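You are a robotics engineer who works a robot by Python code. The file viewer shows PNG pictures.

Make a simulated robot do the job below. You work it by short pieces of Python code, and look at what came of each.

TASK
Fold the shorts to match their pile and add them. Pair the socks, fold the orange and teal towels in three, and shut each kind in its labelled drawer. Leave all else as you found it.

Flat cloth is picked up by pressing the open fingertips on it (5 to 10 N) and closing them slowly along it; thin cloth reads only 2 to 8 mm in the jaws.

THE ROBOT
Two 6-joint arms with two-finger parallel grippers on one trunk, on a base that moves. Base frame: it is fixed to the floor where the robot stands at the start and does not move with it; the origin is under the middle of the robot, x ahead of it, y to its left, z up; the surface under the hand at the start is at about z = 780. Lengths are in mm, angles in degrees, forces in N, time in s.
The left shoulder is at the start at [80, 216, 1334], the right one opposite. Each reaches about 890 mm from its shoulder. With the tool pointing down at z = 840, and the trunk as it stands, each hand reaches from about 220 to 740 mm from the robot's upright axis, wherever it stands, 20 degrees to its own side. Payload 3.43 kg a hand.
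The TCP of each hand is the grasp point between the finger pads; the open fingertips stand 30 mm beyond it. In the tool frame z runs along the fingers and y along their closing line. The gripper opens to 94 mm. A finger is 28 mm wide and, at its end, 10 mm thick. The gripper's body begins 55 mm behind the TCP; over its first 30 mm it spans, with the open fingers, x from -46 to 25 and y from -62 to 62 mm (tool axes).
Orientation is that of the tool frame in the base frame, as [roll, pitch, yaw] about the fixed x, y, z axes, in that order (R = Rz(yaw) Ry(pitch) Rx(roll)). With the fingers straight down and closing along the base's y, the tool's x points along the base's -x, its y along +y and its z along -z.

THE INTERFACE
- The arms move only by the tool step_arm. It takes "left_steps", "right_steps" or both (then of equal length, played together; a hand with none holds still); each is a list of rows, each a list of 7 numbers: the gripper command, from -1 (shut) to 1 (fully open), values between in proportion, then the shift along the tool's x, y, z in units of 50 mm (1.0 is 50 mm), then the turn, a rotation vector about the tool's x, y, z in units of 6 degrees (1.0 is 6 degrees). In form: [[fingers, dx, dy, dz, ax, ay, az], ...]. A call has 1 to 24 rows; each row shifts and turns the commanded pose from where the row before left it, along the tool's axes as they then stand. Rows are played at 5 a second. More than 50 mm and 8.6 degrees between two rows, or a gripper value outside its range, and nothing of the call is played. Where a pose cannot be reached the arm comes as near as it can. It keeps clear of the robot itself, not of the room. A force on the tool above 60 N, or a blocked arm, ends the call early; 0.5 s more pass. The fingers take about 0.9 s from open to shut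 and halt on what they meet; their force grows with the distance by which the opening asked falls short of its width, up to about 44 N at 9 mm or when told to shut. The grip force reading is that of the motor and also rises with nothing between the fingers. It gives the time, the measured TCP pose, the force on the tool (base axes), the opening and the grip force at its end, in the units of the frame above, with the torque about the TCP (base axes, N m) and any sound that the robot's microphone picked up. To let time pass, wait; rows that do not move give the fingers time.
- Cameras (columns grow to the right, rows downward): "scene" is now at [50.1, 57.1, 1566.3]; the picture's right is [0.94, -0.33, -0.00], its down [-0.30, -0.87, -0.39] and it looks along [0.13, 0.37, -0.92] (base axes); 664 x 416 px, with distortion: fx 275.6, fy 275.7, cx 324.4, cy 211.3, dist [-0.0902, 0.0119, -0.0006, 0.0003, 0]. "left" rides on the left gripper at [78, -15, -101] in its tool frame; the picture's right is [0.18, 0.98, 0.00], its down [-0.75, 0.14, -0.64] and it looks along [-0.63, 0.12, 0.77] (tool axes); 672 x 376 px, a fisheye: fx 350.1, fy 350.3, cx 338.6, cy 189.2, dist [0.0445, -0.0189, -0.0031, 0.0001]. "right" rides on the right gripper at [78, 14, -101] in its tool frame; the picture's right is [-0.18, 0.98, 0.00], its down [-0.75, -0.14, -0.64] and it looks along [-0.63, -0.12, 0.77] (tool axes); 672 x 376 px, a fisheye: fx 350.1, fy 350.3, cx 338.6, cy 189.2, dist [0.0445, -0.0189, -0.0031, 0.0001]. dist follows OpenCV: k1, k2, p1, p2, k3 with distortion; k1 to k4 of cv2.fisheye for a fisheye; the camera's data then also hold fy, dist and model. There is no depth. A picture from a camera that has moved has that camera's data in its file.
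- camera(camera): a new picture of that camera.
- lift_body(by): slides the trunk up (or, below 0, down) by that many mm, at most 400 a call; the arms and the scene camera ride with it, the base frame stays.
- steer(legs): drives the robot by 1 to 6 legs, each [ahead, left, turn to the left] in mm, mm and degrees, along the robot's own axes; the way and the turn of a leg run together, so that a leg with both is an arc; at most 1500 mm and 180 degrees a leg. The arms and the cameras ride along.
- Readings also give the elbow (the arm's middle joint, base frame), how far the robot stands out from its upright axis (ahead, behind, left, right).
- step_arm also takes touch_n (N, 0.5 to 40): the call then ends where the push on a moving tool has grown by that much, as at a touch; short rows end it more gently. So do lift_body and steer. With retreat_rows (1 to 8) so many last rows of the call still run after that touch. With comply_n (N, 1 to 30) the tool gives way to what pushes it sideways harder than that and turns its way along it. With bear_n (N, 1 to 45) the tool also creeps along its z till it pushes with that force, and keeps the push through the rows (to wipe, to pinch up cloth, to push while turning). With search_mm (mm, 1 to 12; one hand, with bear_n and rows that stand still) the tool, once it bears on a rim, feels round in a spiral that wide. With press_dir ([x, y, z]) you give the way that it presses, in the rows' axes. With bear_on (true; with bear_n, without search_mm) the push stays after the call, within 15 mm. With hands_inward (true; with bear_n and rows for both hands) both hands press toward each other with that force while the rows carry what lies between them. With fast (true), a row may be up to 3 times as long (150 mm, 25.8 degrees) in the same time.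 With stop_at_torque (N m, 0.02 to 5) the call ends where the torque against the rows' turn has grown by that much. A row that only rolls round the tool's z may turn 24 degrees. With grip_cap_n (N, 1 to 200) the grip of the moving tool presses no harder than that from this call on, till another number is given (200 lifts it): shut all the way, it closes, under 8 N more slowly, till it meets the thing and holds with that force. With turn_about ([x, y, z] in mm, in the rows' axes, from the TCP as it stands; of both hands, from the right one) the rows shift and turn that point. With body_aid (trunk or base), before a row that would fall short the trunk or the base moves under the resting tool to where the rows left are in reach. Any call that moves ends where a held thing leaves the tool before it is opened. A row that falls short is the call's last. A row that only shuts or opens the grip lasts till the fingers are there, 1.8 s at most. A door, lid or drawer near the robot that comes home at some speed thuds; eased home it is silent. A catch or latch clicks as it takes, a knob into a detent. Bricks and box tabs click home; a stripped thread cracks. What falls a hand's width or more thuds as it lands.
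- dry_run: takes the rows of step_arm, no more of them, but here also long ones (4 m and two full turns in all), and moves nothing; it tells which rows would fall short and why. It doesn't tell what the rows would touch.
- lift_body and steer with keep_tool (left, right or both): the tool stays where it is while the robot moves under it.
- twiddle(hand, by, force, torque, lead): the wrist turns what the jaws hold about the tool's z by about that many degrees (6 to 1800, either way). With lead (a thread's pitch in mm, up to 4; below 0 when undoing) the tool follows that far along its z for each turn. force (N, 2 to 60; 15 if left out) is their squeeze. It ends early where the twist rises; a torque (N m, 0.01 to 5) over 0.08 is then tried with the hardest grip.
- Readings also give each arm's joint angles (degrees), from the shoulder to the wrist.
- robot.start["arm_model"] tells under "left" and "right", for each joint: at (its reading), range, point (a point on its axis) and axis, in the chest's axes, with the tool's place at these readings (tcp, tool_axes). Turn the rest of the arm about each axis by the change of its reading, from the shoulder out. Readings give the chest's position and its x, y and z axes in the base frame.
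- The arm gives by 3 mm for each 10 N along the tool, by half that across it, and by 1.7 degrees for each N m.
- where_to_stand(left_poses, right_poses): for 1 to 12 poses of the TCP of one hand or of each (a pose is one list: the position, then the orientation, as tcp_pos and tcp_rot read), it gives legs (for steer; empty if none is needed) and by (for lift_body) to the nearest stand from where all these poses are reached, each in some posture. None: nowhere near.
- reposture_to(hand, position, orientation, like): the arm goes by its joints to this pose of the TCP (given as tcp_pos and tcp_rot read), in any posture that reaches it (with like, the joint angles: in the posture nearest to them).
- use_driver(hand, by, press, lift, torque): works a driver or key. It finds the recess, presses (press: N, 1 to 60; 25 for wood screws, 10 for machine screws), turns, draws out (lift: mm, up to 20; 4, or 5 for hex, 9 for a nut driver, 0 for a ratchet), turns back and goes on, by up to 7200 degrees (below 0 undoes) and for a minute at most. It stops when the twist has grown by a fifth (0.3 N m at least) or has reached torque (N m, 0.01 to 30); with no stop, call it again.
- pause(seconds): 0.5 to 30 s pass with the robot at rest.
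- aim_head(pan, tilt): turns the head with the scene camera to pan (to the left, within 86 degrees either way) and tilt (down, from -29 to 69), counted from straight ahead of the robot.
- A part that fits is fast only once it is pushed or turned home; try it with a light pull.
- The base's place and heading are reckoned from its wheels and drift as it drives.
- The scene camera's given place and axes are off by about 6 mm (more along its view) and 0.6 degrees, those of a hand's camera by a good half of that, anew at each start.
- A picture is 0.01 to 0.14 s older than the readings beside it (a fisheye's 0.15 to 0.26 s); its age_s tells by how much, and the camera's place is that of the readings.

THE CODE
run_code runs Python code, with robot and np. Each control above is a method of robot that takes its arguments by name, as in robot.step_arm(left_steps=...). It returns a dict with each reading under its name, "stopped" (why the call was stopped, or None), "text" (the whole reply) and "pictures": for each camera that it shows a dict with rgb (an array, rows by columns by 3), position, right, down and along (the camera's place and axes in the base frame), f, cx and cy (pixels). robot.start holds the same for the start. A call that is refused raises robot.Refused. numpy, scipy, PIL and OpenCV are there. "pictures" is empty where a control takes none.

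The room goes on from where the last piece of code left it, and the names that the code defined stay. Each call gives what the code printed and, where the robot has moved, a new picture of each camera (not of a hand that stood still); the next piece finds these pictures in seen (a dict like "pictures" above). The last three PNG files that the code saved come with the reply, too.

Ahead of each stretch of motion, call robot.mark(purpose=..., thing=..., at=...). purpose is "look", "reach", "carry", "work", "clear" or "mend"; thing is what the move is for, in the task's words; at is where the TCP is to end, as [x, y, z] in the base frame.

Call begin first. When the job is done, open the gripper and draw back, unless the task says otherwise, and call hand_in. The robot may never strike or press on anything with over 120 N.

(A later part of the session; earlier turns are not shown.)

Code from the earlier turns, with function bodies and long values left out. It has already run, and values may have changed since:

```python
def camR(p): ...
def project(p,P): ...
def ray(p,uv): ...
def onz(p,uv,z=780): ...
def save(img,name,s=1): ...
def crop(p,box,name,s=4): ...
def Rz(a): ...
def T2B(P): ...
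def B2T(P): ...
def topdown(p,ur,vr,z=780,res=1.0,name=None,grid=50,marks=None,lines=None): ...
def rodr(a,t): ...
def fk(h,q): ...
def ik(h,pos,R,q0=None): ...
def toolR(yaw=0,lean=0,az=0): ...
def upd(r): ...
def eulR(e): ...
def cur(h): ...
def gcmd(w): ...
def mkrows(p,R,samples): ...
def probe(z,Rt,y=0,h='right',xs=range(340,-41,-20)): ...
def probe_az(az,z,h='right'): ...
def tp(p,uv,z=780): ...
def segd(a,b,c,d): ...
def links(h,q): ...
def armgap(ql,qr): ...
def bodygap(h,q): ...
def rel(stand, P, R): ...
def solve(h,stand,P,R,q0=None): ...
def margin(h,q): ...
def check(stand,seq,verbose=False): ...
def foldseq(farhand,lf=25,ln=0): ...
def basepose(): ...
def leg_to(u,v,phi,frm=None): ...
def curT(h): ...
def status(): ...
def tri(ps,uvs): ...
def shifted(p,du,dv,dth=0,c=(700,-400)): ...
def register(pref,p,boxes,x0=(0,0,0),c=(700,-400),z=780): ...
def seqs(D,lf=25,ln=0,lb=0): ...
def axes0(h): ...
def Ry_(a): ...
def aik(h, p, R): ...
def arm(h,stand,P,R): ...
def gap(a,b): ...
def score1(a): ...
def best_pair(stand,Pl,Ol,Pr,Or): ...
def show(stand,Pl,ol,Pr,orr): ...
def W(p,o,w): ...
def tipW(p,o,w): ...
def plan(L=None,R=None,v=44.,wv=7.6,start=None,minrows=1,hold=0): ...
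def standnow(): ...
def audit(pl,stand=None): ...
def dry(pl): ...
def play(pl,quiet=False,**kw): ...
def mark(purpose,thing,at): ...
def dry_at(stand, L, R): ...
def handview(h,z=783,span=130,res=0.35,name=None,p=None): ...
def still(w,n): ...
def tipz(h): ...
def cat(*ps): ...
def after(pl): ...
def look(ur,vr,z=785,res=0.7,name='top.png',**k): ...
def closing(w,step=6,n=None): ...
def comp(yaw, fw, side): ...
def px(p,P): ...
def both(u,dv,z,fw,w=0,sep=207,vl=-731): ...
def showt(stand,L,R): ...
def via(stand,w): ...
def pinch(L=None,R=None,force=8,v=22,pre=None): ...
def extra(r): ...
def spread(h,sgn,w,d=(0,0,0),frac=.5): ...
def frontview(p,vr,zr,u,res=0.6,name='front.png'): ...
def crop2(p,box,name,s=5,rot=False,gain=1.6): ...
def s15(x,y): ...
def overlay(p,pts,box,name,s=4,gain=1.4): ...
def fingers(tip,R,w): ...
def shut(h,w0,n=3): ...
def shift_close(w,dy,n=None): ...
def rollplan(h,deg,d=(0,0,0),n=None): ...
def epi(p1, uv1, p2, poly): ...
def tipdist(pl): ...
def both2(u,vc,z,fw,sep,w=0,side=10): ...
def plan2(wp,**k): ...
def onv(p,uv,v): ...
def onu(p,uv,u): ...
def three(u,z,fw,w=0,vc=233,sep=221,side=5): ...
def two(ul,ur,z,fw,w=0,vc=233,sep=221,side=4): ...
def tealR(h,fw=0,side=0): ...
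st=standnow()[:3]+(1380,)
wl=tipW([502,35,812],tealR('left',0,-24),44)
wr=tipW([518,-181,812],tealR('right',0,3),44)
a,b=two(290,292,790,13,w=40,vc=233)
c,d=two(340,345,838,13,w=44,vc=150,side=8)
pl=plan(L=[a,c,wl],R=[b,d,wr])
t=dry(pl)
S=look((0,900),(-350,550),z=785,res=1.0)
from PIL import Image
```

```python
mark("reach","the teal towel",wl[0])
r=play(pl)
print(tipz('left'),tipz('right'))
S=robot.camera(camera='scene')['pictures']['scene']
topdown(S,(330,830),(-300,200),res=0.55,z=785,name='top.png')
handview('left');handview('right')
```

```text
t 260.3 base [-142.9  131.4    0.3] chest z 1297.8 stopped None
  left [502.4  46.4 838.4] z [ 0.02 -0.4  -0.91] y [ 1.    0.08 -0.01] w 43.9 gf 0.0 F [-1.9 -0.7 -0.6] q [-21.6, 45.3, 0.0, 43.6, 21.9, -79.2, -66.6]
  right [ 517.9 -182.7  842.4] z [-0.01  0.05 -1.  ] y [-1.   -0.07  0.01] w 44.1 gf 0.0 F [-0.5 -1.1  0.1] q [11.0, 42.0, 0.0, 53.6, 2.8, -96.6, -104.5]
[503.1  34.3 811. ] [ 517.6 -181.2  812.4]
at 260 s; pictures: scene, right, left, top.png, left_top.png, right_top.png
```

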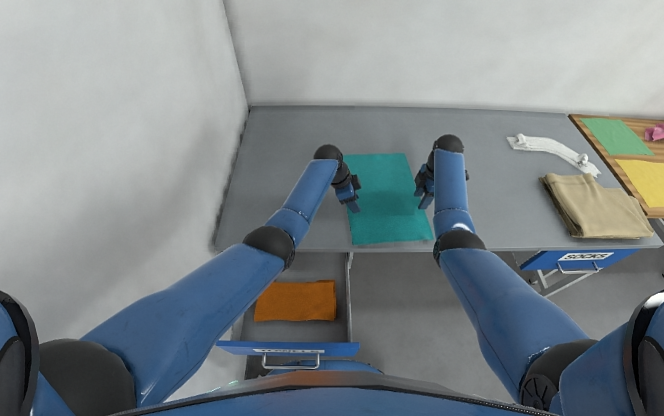

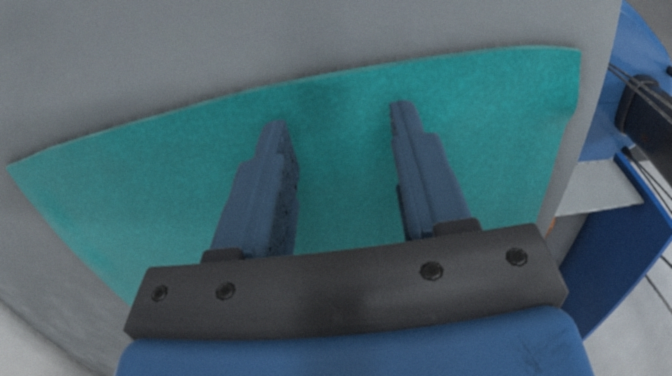

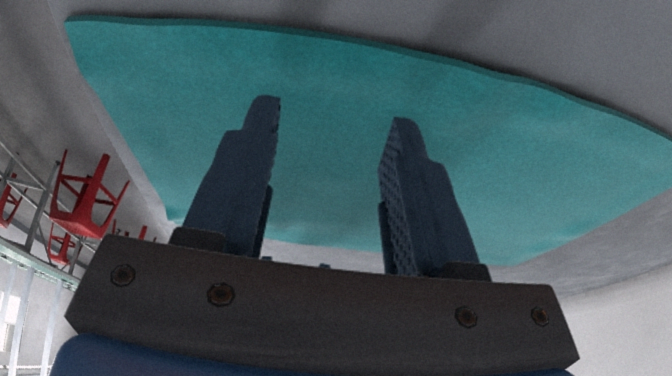

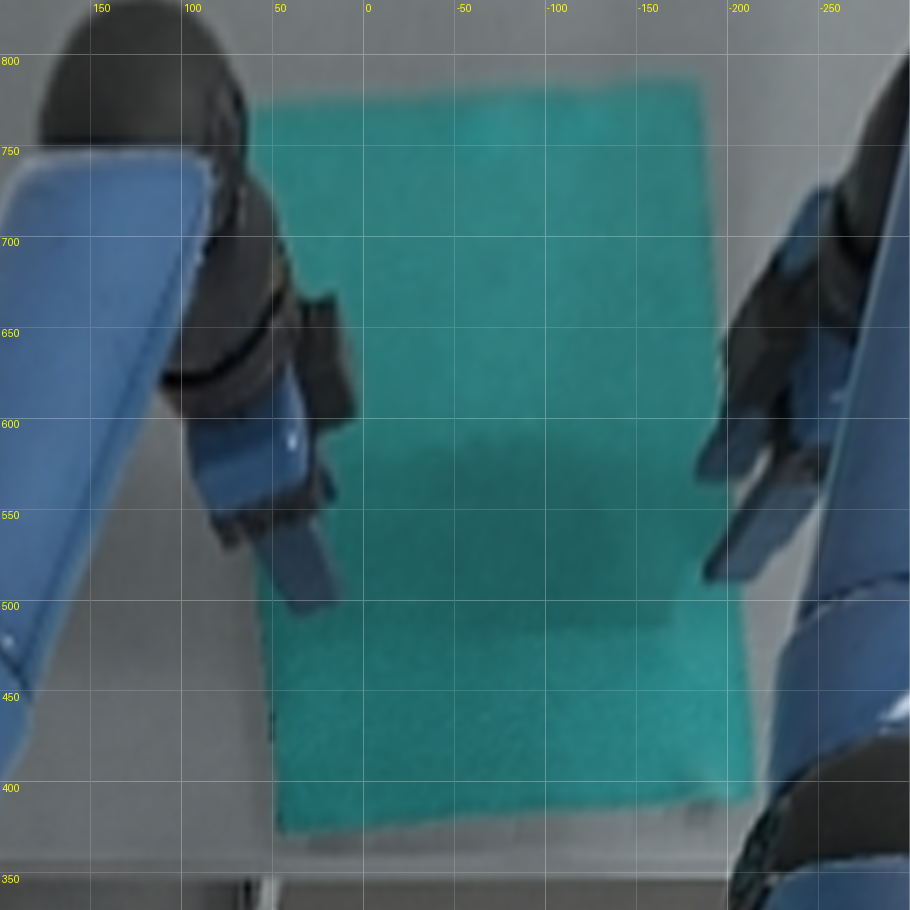

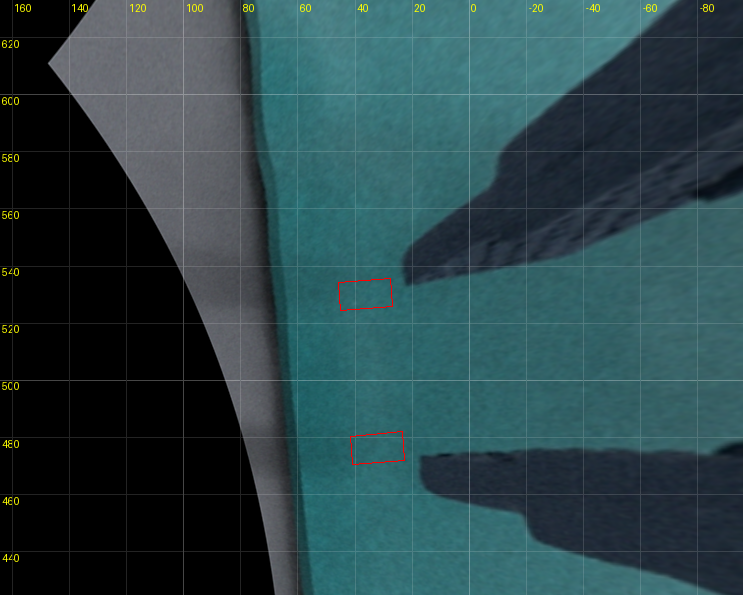

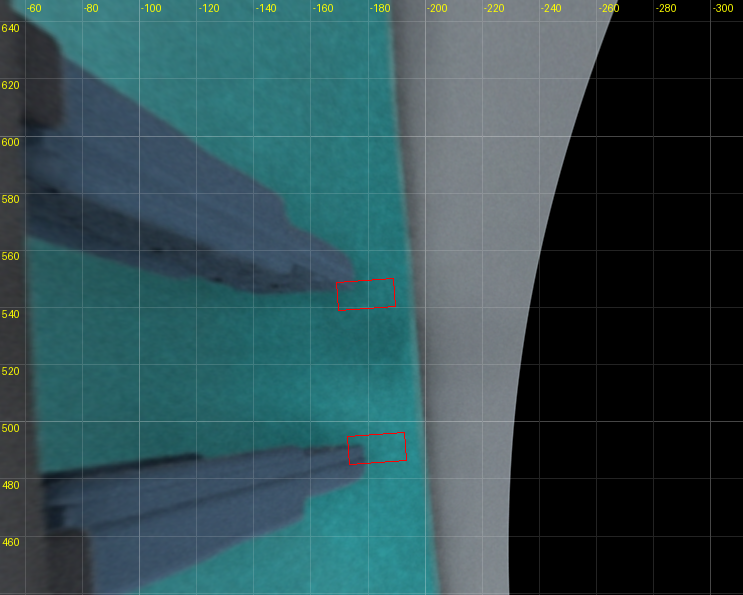

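```python
wl=tipW([504,38,793],tealR('left',0,-24),44); wr=tipW([519,-176,790],tealR('right',0,3),44)
mark("reach","the teal towel",wl[0])
r=pinch(L=[wl],R=[wr])
S=robot.camera(camera='scene')['pictures']['scene']
topdown(S,(330,830),(-300,200),res=0.55,z=785,name='top.png')
```

```text
(3, {'over': -17, 'mg': 20, 'body': 146, 'elb': 1055, 'gap': 143})
t 270.9 base [-142.9  131.4    0.3] chest z 1297.8 stopped None
  left [504.1  45.2 815.5] z [ 0.04 -0.41 -0.91] y [1.   0.08 0.01] w 4.0 gf 44.2 F [-1.7  0.8  8.7] q [-21.6, 47.3, 0.0, 35.1, 22.6, -72.5, -69.2]
  right [ 519.3 -177.3  813.7] z [ 0.    0.05 -1.  ] y [-1.   -0.07 -0.01] w 4.2 gf 43.8 F [-1.5 -0.7  7.7] q [10.5, 42.7, 0.0, 46.9, 3.0, -90.1, -104.4]
[array([505.2,  33. , 788.1]), array([ 519.3, -175.7,  783.7])]
at 271 s; pictures: scene, right, left, top.png
```

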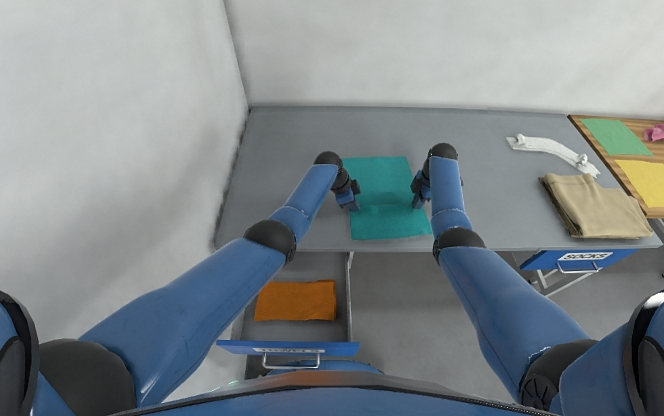

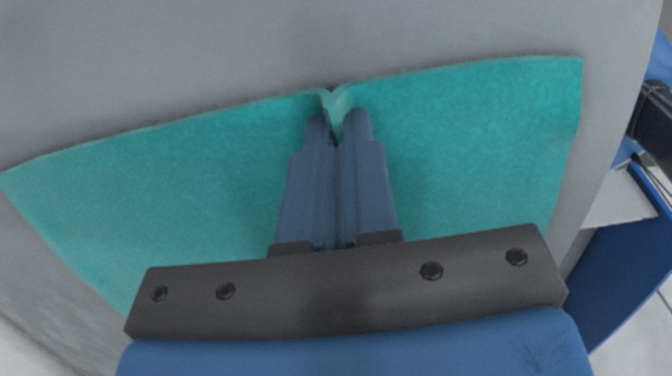

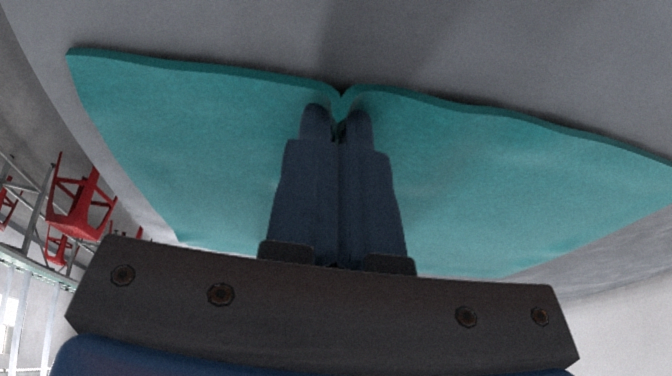

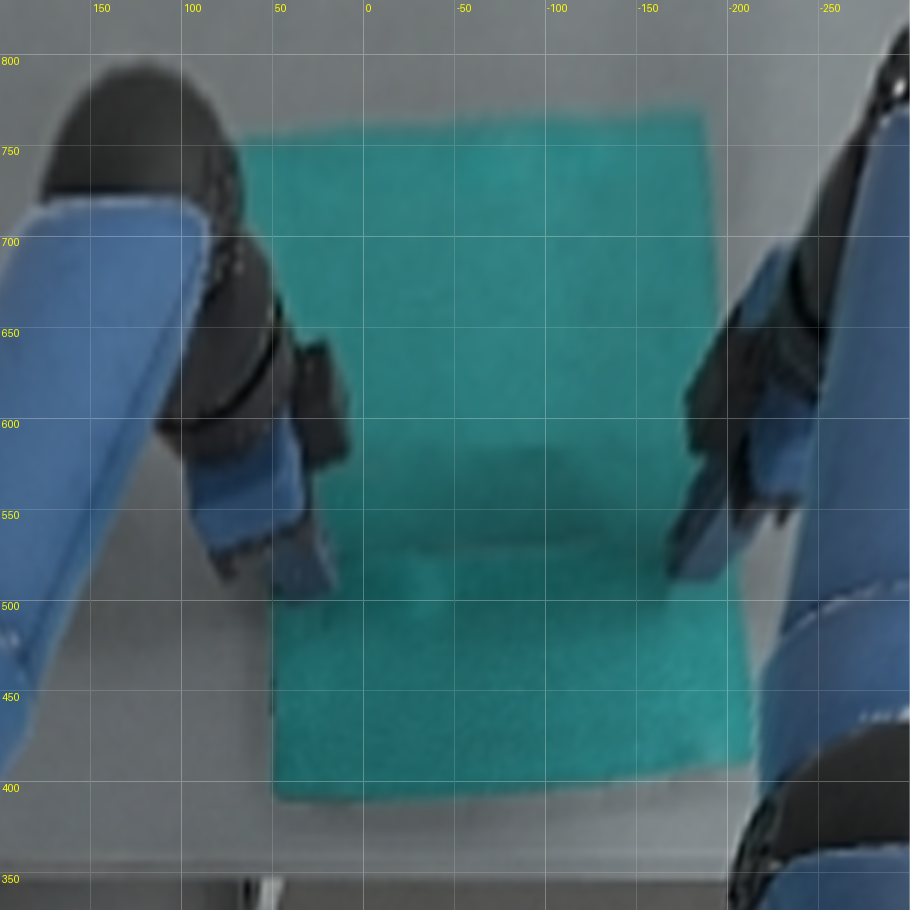

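```python
mark("carry","the teal towel",[330,233,900])
r=upd(robot.lift_body(by=82)); status()
print(tipz('left'),tipz('right'))
SEP=213
wp=[(tipW([497,60,950],Rz(np.radians(3))@comp(-90,14,-18),0),tipW([507,-152,950],Rz(np.radians(3))@comp(90,14,4),0)),
    three(475,1040,28,vc=40,sep=SEP,side=8),
    three(420,1048,31,vc=165,sep=SEP),
    three(345,1045,34,sep=SEP),three(320,1020,31,sep=SEP),three(330,880,13,sep=SEP)]
for a,b in wp: showt(standnow(),a,b)
pl=plan2(wp,v=36); print(audit(pl)); print(dry(pl))
```

```text
t 272.5 base [-143.   131.4    0.3] chest z 1379.7 stopped None
  left [503.6  45.1 890.4] z [ 0.03 -0.41 -0.91] y [ 1.    0.08 -0.  ] w 3.9 gf 44.7 F [-0.7  1.  -0.4] q [-21.7, 47.3, 0.0, 34.2, 22.7, -71.9, -69.4]
  right [ 519.6 -177.1  889.5] z [-0.    0.06 -1.  ] y [-1.   -0.07 -0.  ] w 4.2 gf 44.0 F [ 0.1  0.6 -0.1] q [10.5, 42.4, 0.0, 46.5, 3.1, -89.6, -104.5]
[504.6  32.9 863. ] [ 519.5 -175.4  859.5]
L q[-24, 34, 0, 74, 10, -88, -64] over -95 mg 27 body 109 elb 1101 | R q[10, 30, 0, 83, 7, -100, -101] over -125 mg 14 body 172 elb 1085 | gap 134
L q[-22, 26, 0, 103, -2, -101, -72] over -203 mg 14 body 92 elb 1071 | R q[2, 22, 0, 111, 9, -105, -89] over -235 mg 10 body 127 elb 1057 | gap 127
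L q[-9, 15, 0, 123, 1, -106, -82] over -293 mg 8 body 84 elb 1038 | R q[-18, 16, 0, 121, -5, -106, -75] over -280 mg 9 body 72 elb 1042 | gap 118
L q[2, 2, 0, 139, 7, -106, -90] over -371 mg 8 body 58 elb 1018 | R q[-34, 9, 0, 129, -15, -106, -65] over -320 mg 9 body 34 elb 1028 | gap 118
L q[2, -3, 0, 139, 7, -106, -91] over -375 mg 7 body 46 elb 1015 | R q[-36, 6, 0, 129, -14, -106, -63] over -323 mg 9 body 31 elb 1022 | gap 118
L q[2, 0, 0, 113, 6, -100, -91] over -247 mg 14 body 53 elb 1017 | R q[-29, 7, 0, 105, -2, -98, -62] over -209 mg 16 body 40 elb 1024 | gap 118
(19, {'over': -27, 'mg': 7, 'body': 32, 'elb': 1015, 'gap': 117})
every row is in reach
at 273 s; pictures: scene, right, left
```

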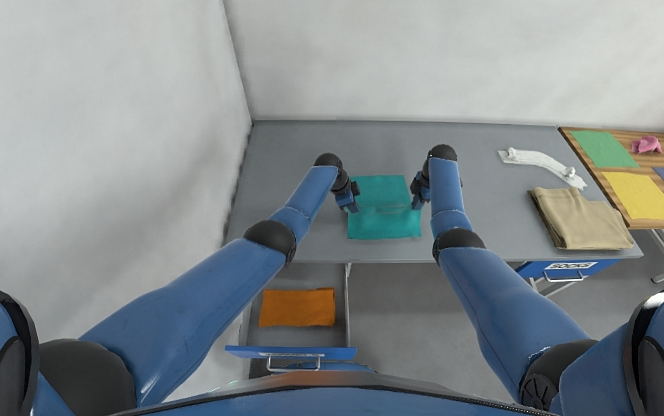

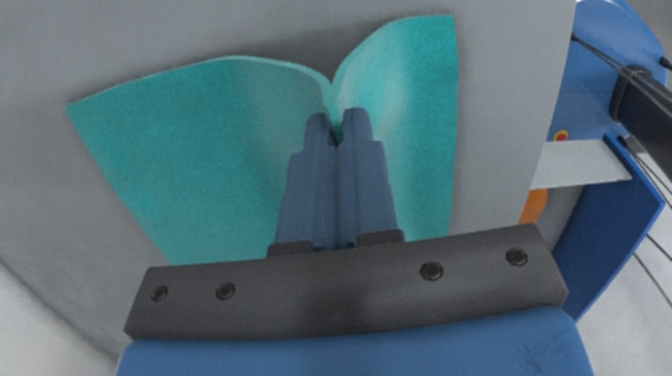

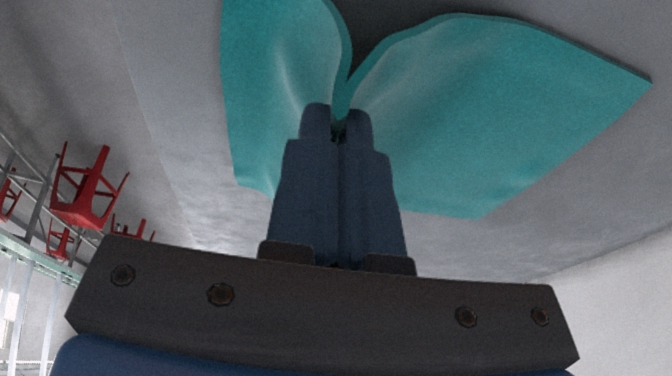

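```python
VC=229
wp=wp[:3]+[three(345,1045,34,vc=VC,sep=SEP),three(320,1020,31,vc=VC,sep=SEP),three(328,888,14,vc=VC,sep=SEP)]
pl=plan2(wp,v=34); print(audit(pl)); t=dry(pl); print(t)
if 'every row' in t:
    r=play(pl); print(tipz('left'),tipz('right'))
    S=look((50,450),(20,450),z=600,res=0.5)
    Image.fromarray(S['rgb'][150:400,180:430]).resize((1000,1000),Image.LANCZOS).save('scene.png')
```

```text
(20, {'over': -26, 'mg': 7, 'body': 32, 'elb': 1015, 'gap': 117})
every row is in reach
t 277.2 base [-143.   131.4    0.3] chest z 1379.7 stopped None
  left [321.8 339.1 917.7] z [ 0.24 -0.09 -0.97] y [ 0.97 -0.01  0.25] w 3.6 gf 43.7 F [-0.5 -0.7 -2.5] q [1.5, -1.0, 0.0, 115.7, 5.6, -100.6, -91.2]
  right [320.7 120.4 916.4] z [ 0.25  0.08 -0.97] y [-0.97 -0.   -0.25] w 4.0 gf 43.7 F [ 0.  -0.4  0.6] q [-29.4, 5.8, 0.0, 107.4, -3.1, -98.4, -61.8]
[329.1 336.4 888.7] [328.2 122.8 887.4]
at 278 s; pictures: scene, right, left, top.png, scene.png
```

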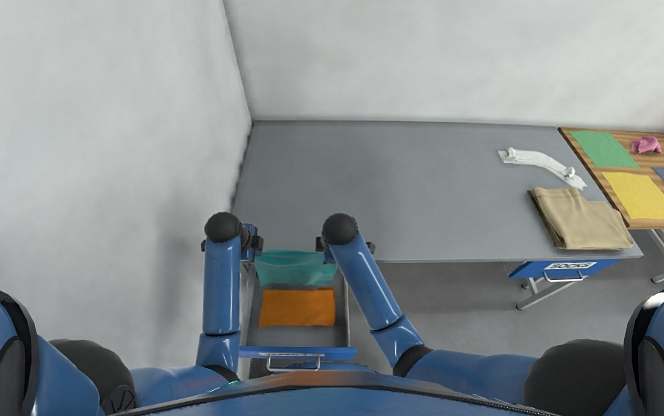

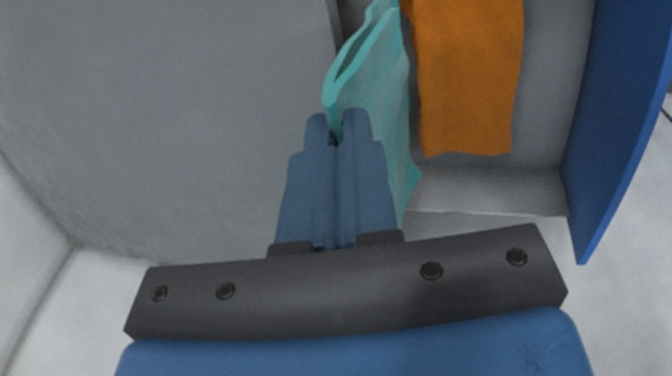

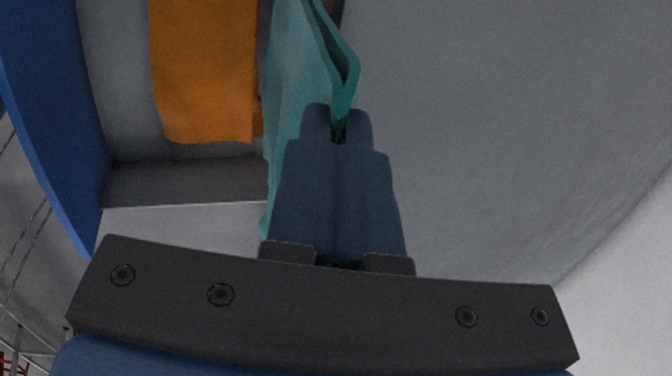

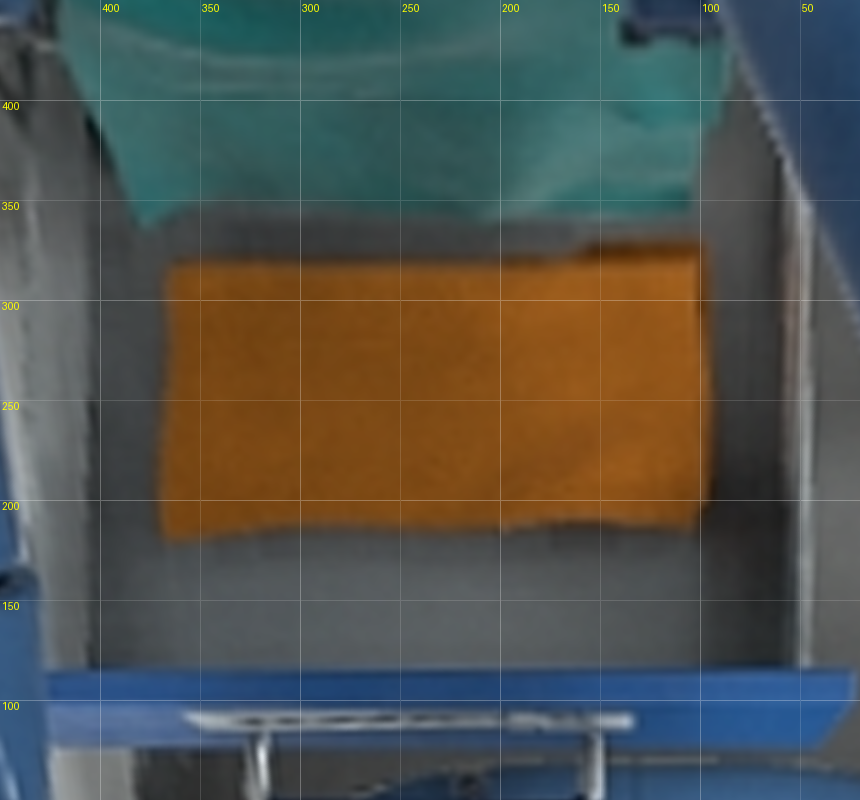

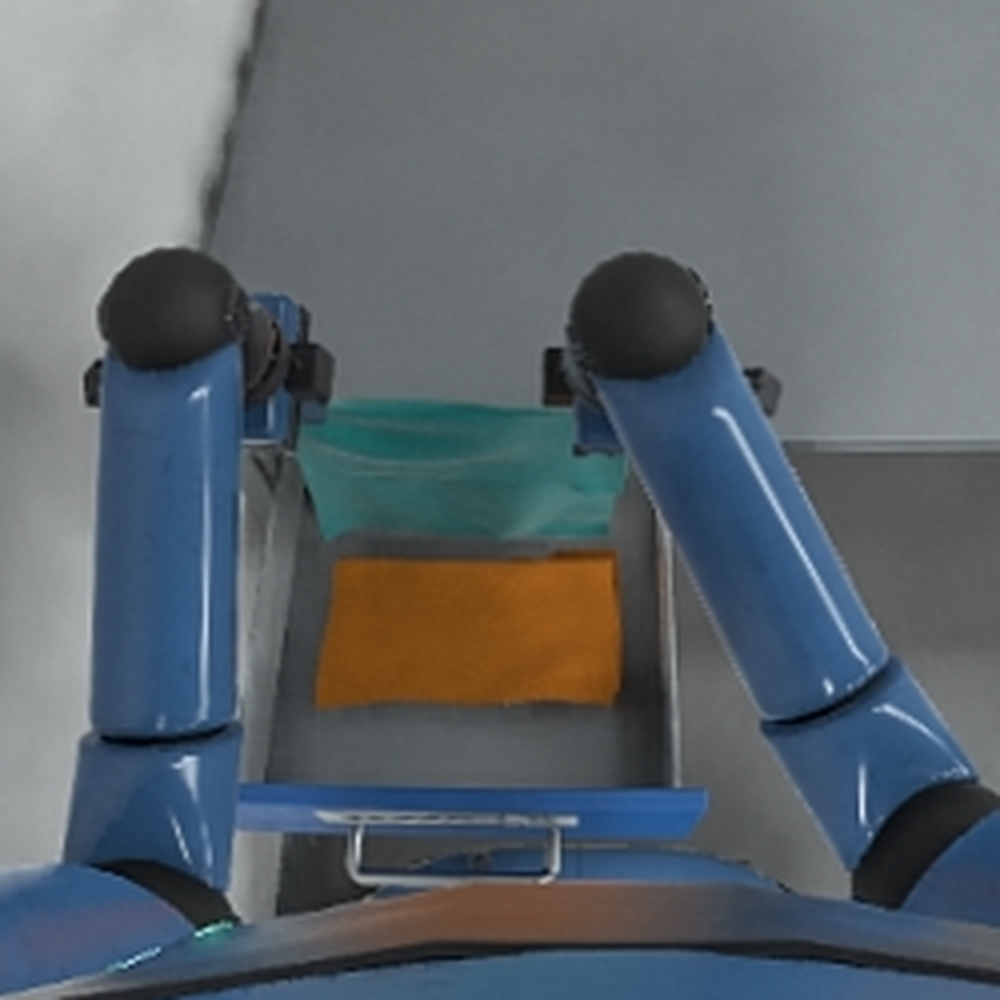

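```python
VC=227
st=standnow(); print(st)
for ch in (st[3],1340,1298):
    s=(st[0],st[1],st[2],ch); print('chest',ch)
    for w in [three(316,862,12,vc=VC,sep=SEP),three(282,834,10,vc=VC,sep=SEP),three(168,722,4,vc=VC,sep=SEP),two(197,199,712,4,vc=VC,sep=SEP),two(298,302,617,8,vc=VC,sep=SEP),two(320,324,617,14,vc=VC,sep=SEP)]:
        showt(s,*w)
pr=robot.camera(camera='right')['pictures']['right']; plf=robot.camera(camera='left')['pictures']['left']
print(tri([S,pr],[(261,285),(420,175)]))
```

```text
(np.float64(-142.9906417913072), np.float64(131.4242228818952), np.float64(0.3000000000000007), 1379.7)
chest 1379.7
L q[1, -3, 0, 113, 5, -98, -90] over -244 mg 16 body 47 elb 1016 | R q[-29, 4, 0, 105, -1, -96, -62] over -209 mg 18 body 38 elb 1021 | gap 118
L q[1, -7, 0, 113, 5, -96, -91] over -244 mg 19 body 36 elb 1015 | R q[-31, 0, 0, 105, -1, -94, -59] over -209 mg 21 body 36 elb 1017 | gap 118
L q[1, -21, 0, 105, 5, -80, -93] over -207 mg 35 body 23 elb 1028 | R q[-40, -11, 0, 96, 1, -79, -50] over -174 mg 35 body 36 elb 1016 | gap 118
L q[0, -16, 0, 99, 4, -79, -91] over -185 mg 35 body 25 elb 1021 | R q[-37, -6, 0, 90, 1, -78, -53] over -151 mg 36 body 40 elb 1015 | gap 115
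L q[0, 4, 0, 61, 5, -56, -93] over -59 mg 58 body 62 elb 1020 | R q[-29, 14, 0, 47, -1, -52, -60] over -30 mg 45 body 47 elb 1036 | gap 115
L q[0, 4, 0, 59, 5, -49, -94] over -56 mg 57 body 63 elb 1020 | R q[-29, 14, 0, 46, -5, -46, -58] over -28 mg 43 body 48 elb 1037 | gap 115
chest 1340
L q[1, -1, 0, 118, 5, -105, -90] over -269 mg 9 body 51 elb 977 | R q[-29, 6, 0, 110, -1, -103, -62] over -232 mg 11 body 39 elb 983 | gap 118
L q[1, -6, 0, 119, 5, -103, -90] over -272 mg 12 body 39 elb 975 | R q[-31, 2, 0, 111, -1, -101, -59] over -234 mg 13 body 35 elb 978 | gap 118
L q[1, -22, 0, 112, 5, -87, -92] over -243 mg 28 body 23 elb 990 | R q[-40, -12, 0, 104, 1, -86, -49] over -207 mg 28 body 35 elb 977 | gap 118
L q[0, -17, 0, 107, 4, -86, -91] over -219 mg 29 body 25 elb 983 | R q[-37, -7, 0, 99, 1, -86, -53] over -183 mg 29 body 39 elb 975 | gap 115
L q[0, 0, 0, 73, 4, -65, -92] over -92 mg 49 body 53 elb 977 | R q[-29, 9, 0, 62, -1, -62, -61] over -62 mg 52 body 41 elb 987 | gap 115
L q[0, 0, 0, 72, 5, -58, -93] over -89 mg 56 body 53 elb 977 | R q[-29, 9, 0, 61, -4, -56, -59] over -60 mg 58 body 41 elb 987 | gap 115
chest 1298
L q[1, 2, 0, 123, 6, -113, -89] over -293 mg 1 body 59 elb 937 | R q[-29, 9, 0, 115, -2, -111, -62] over -253 mg 4 body 42 elb 945 | gap 118
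L q[1, -4, 0, 124, 6, -111, -89] over -299 mg 4 body 44 elb 934 | R q[-31, 4, 0, 116, -1, -109, -60] over -259 mg 6 body 36 elb 938 | gap 118
L q[1, -22, 0, 120, 5, -94, -91] over -279 mg 21 body 23 elb 948 | R q[-40, -12, 0, 112, 1, -94, -49] over -240 mg 21 body 35 elb 935 | gap 118
L q[0, -18, 0, 115, 4, -93, -90] over -255 mg 21 body 25 elb 941 | R q[-37, -8, 0, 106, 1, -93, -53] over -215 mg 21 body 39 elb 933 | gap 115
L q[0, -2, 0, 84, 4, -73, -92] over -127 mg 41 body 47 elb 934 | R q[-29, 6, 0, 74, 0, -71, -61] over -95 mg 44 body 39 elb 941 | gap 115
L q[0, -3, 0, 83, 4, -66, -92] over -124 mg 48 body 46 elb 934 | R q[-29, 6, 0, 73, -4, -65, -60] over -92 mg 50 body 38 elb 941 | gap 115
(array([314.20874985, 364.5474734 , 655.75120636]), [array([0.1, 0.2]), array([-0.6,  0.3])])
at 278 s; pictures: none, as the robot has not moved
```

```python
wp=[three(318,862,12,vc=VC,sep=SEP),three(286,834,10,vc=VC,sep=SEP),three(170,724,4,vc=VC,sep=SEP)]
pl=plan2(wp,v=22); print(audit(pl)); t=dry(pl); print(t)
if 'every row' in t:
    mark("work","the teal towel",wp[-1][0][0])
    r=play(pl); print(tipz('left'),tipz('right'))
    S=look((50,450),(20,450),z=602,res=0.5)
    Image.fromarray(S['rgb'][200:400,200:400]).resize((1000,1000),Image.LANCZOS).save('scene.png')
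```

```text
(12, {'over': -175, 'mg': 15, 'body': 23, 'elb': 1015, 'gap': 117})
every row is in reach
t 281.1 base [-142.9  131.4    0.3] chest z 1379.7 stopped None
  left [168.  336.3 754.6] z [ 0.07 -0.08 -0.99] y [1.   0.   0.07] w 3.6 gf 44.0 F [ 0.4 -1.4  0.9] q [1.4, -21.0, 0.0, 105.1, 5.0, -80.5, -92.4]
  right [167.2 118.5 754.8] z [ 0.06  0.09 -0.99] y [-1.    0.   -0.06] w 4.0 gf 44.4 F [-1.   0.6  1.1] q [-40.4, -10.8, 0.0, 97.0, 1.7, -80.2, -49.6]
[170.  333.8 724.8] [169.  121.2 725. ]
at 282 s; pictures: scene, right, left, top.png, scene.png
```

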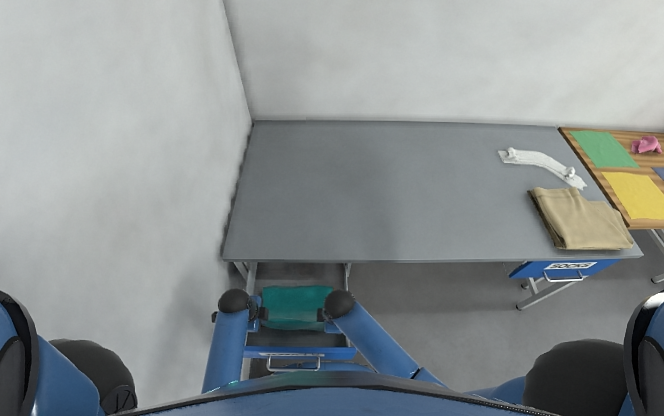

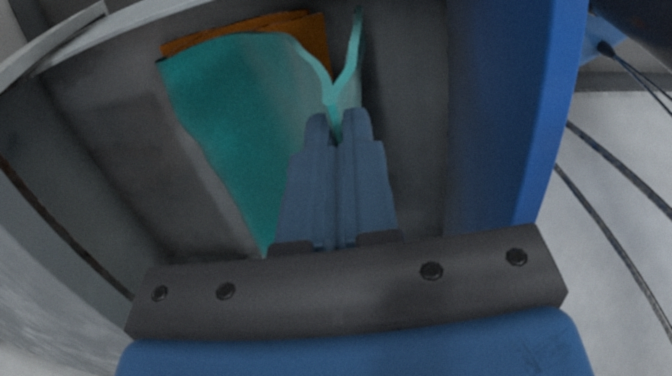

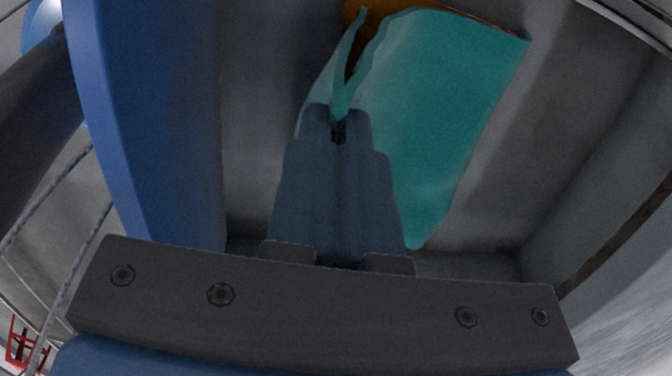

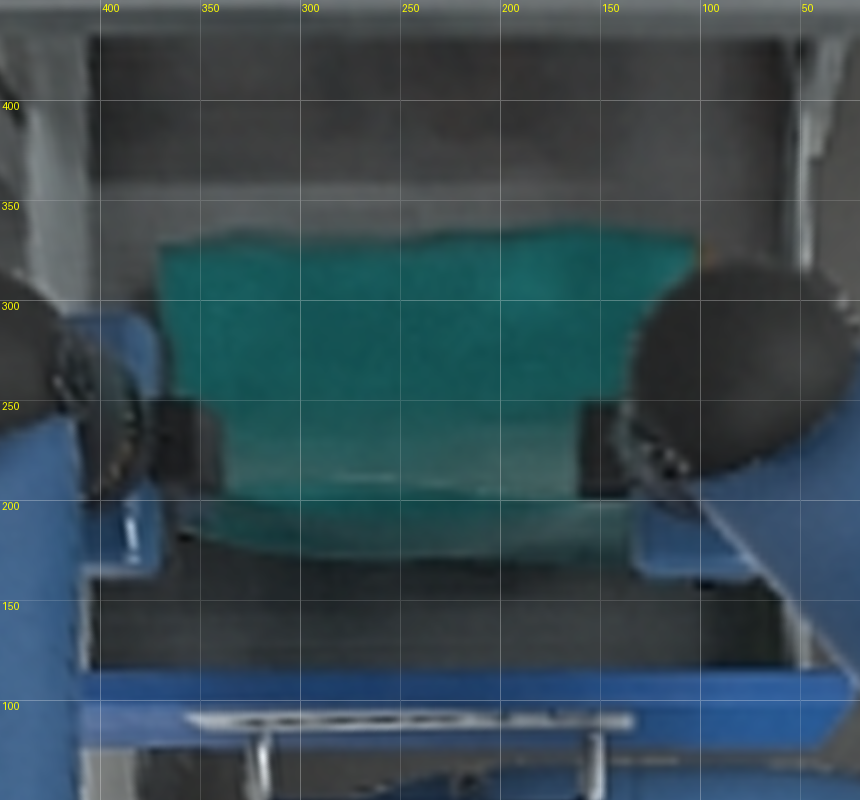

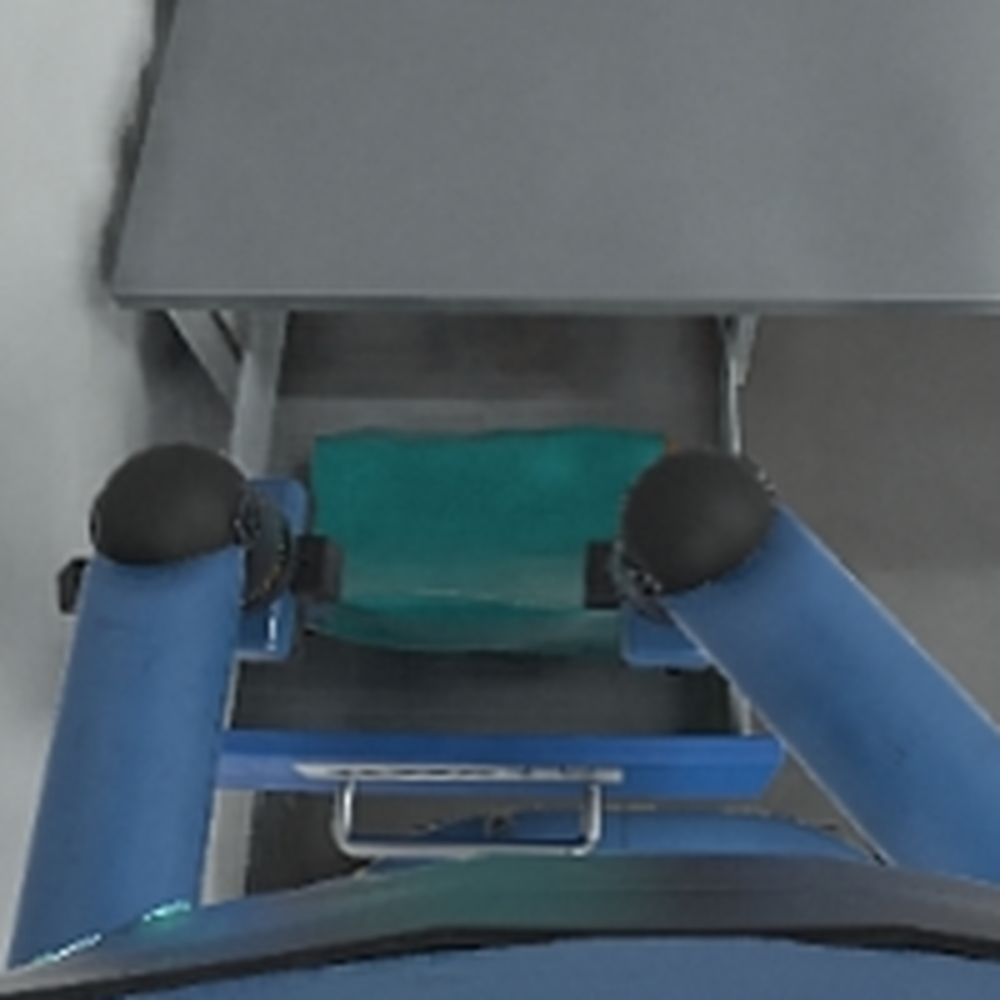

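```python
wp=[two(205,207,713,4,vc=VC,sep=SEP),two(255,260,663,7,vc=VC,sep=SEP),two(305,310,618,12,vc=VC,sep=SEP)]
pl=plan2(wp,v=20); print(audit(pl)); t=dry(pl); print(t)
if 'every row' in t:
    mark("work","the teal towel",wp[-1][0][0])
    r=play(pl); print(tipz('left'),tipz('right'))
    S=look((50,450),(20,450),z=610,res=0.5)
    Image.fromarray(S['rgb'][200:400,200:400]).resize((1000,1000),Image.LANCZOS).save('scene.png')
```

```text
(10, {'over': -33, 'mg': 34, 'body': 24, 'elb': 1015, 'gap': 114})
every row is in reach
t 284.9 base [-142.9  131.4    0.3] chest z 1379.7 stopped None
  left [298.5 334.5 648. ] z [ 0.2  -0.07 -0.98] y [0.98 0.   0.2 ] w 3.6 gf 44.4 F [0.5 0.1 1.3] q [0.1, 1.9, 0.0, 62.5, 5.3, -52.9, -93.6]
  right [303.4 118.5 648. ] z [ 0.2   0.07 -0.98] y [-0.98 -0.   -0.2 ] w 4.0 gf 44.1 F [-0.   0.8  0.6] q [-30.0, 12.1, 0.0, 49.2, -3.2, -49.2, -58.3]
[304.6 332.3 618.7] [309.5 120.6 618.7]
at 285 s; pictures: scene, right, left, top.png, scene.png
```

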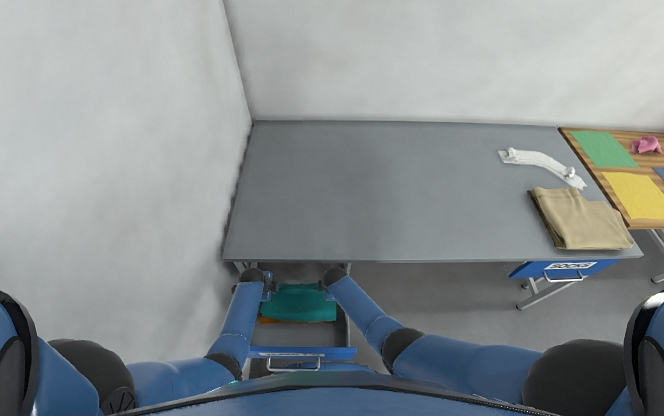

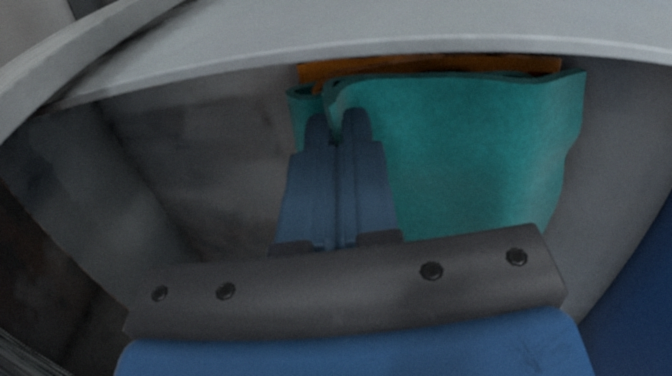

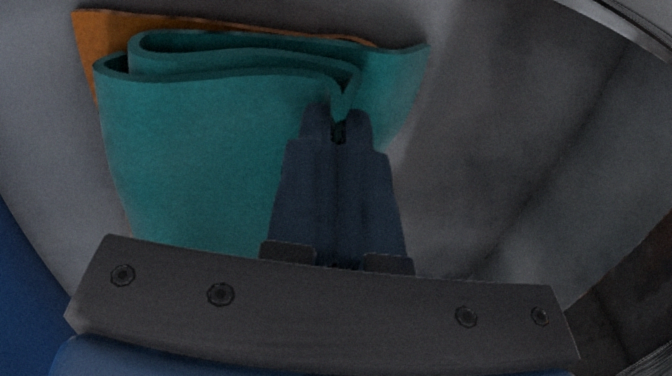

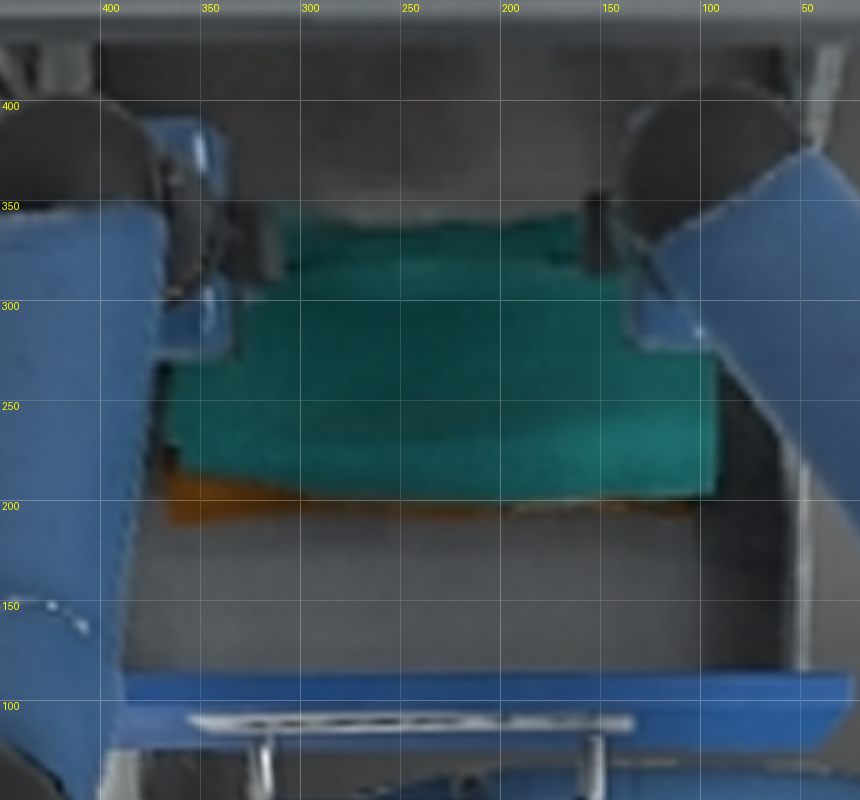

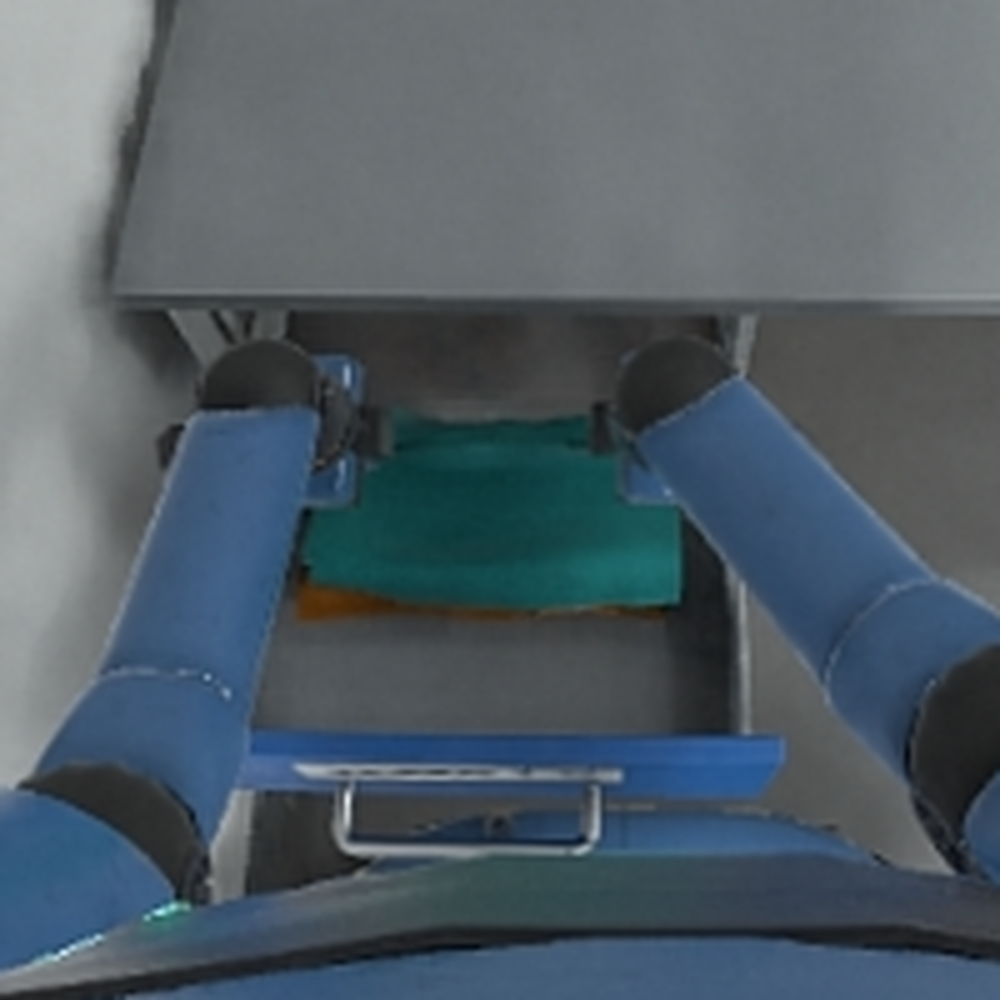

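```python
def bright(p,g=0.6):
    q=dict(p); q['rgb']=(255*(p['rgb']/255.)**g).astype(np.uint8); return q
pL=bright(robot.camera(camera='left')['pictures']['left']); pR=bright(robot.camera(camera='right')['pictures']['right'])
topdown(pL,(150,400),(230,430),z=608,res=0.3,name='left_top.png',grid=20)
topdown(pR,(150,400),(30,230),z=608,res=0.3,name='right_top.png',grid=20)
print('L far corner',tp(pL,[(428,45)],600),'near fold',tp(pL,[(130,45)],610),'top end',tp(pL,[(95,70)],615),'orange',tp(pL,[(75,12)],598))
print('R far corner',tp(pR,[(288,92)],600),'top end',tp(pR,[(585,70)],615),'orange',tp(pR,[(298,65),(560,57)],598))
im=np.vstack([pL['rgb'][:260],pR['rgb'][:260]]); Image.fromarray(im).resize((1344,1040),Image.LANCZOS).save('hands.png')
```

```text
L far corner [[341.88642217 372.4244372  600.        ]] near fold [[217.5291904 367.5115037 610.       ]] top end [[203.17204763 359.93821725 615.        ]] orange [[189.49678126 379.155525   598.        ]]
R far corner [[335.69283906 107.68878985 600.        ]] top end [[208.13420343  93.26421617 615.        ]] orange [[327.91977805  95.27236672 598.        ]
 [212.68217742  95.90364767 598.        ]]
at 285 s; pictures: left_top.png, right_top.png, hands.png
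```

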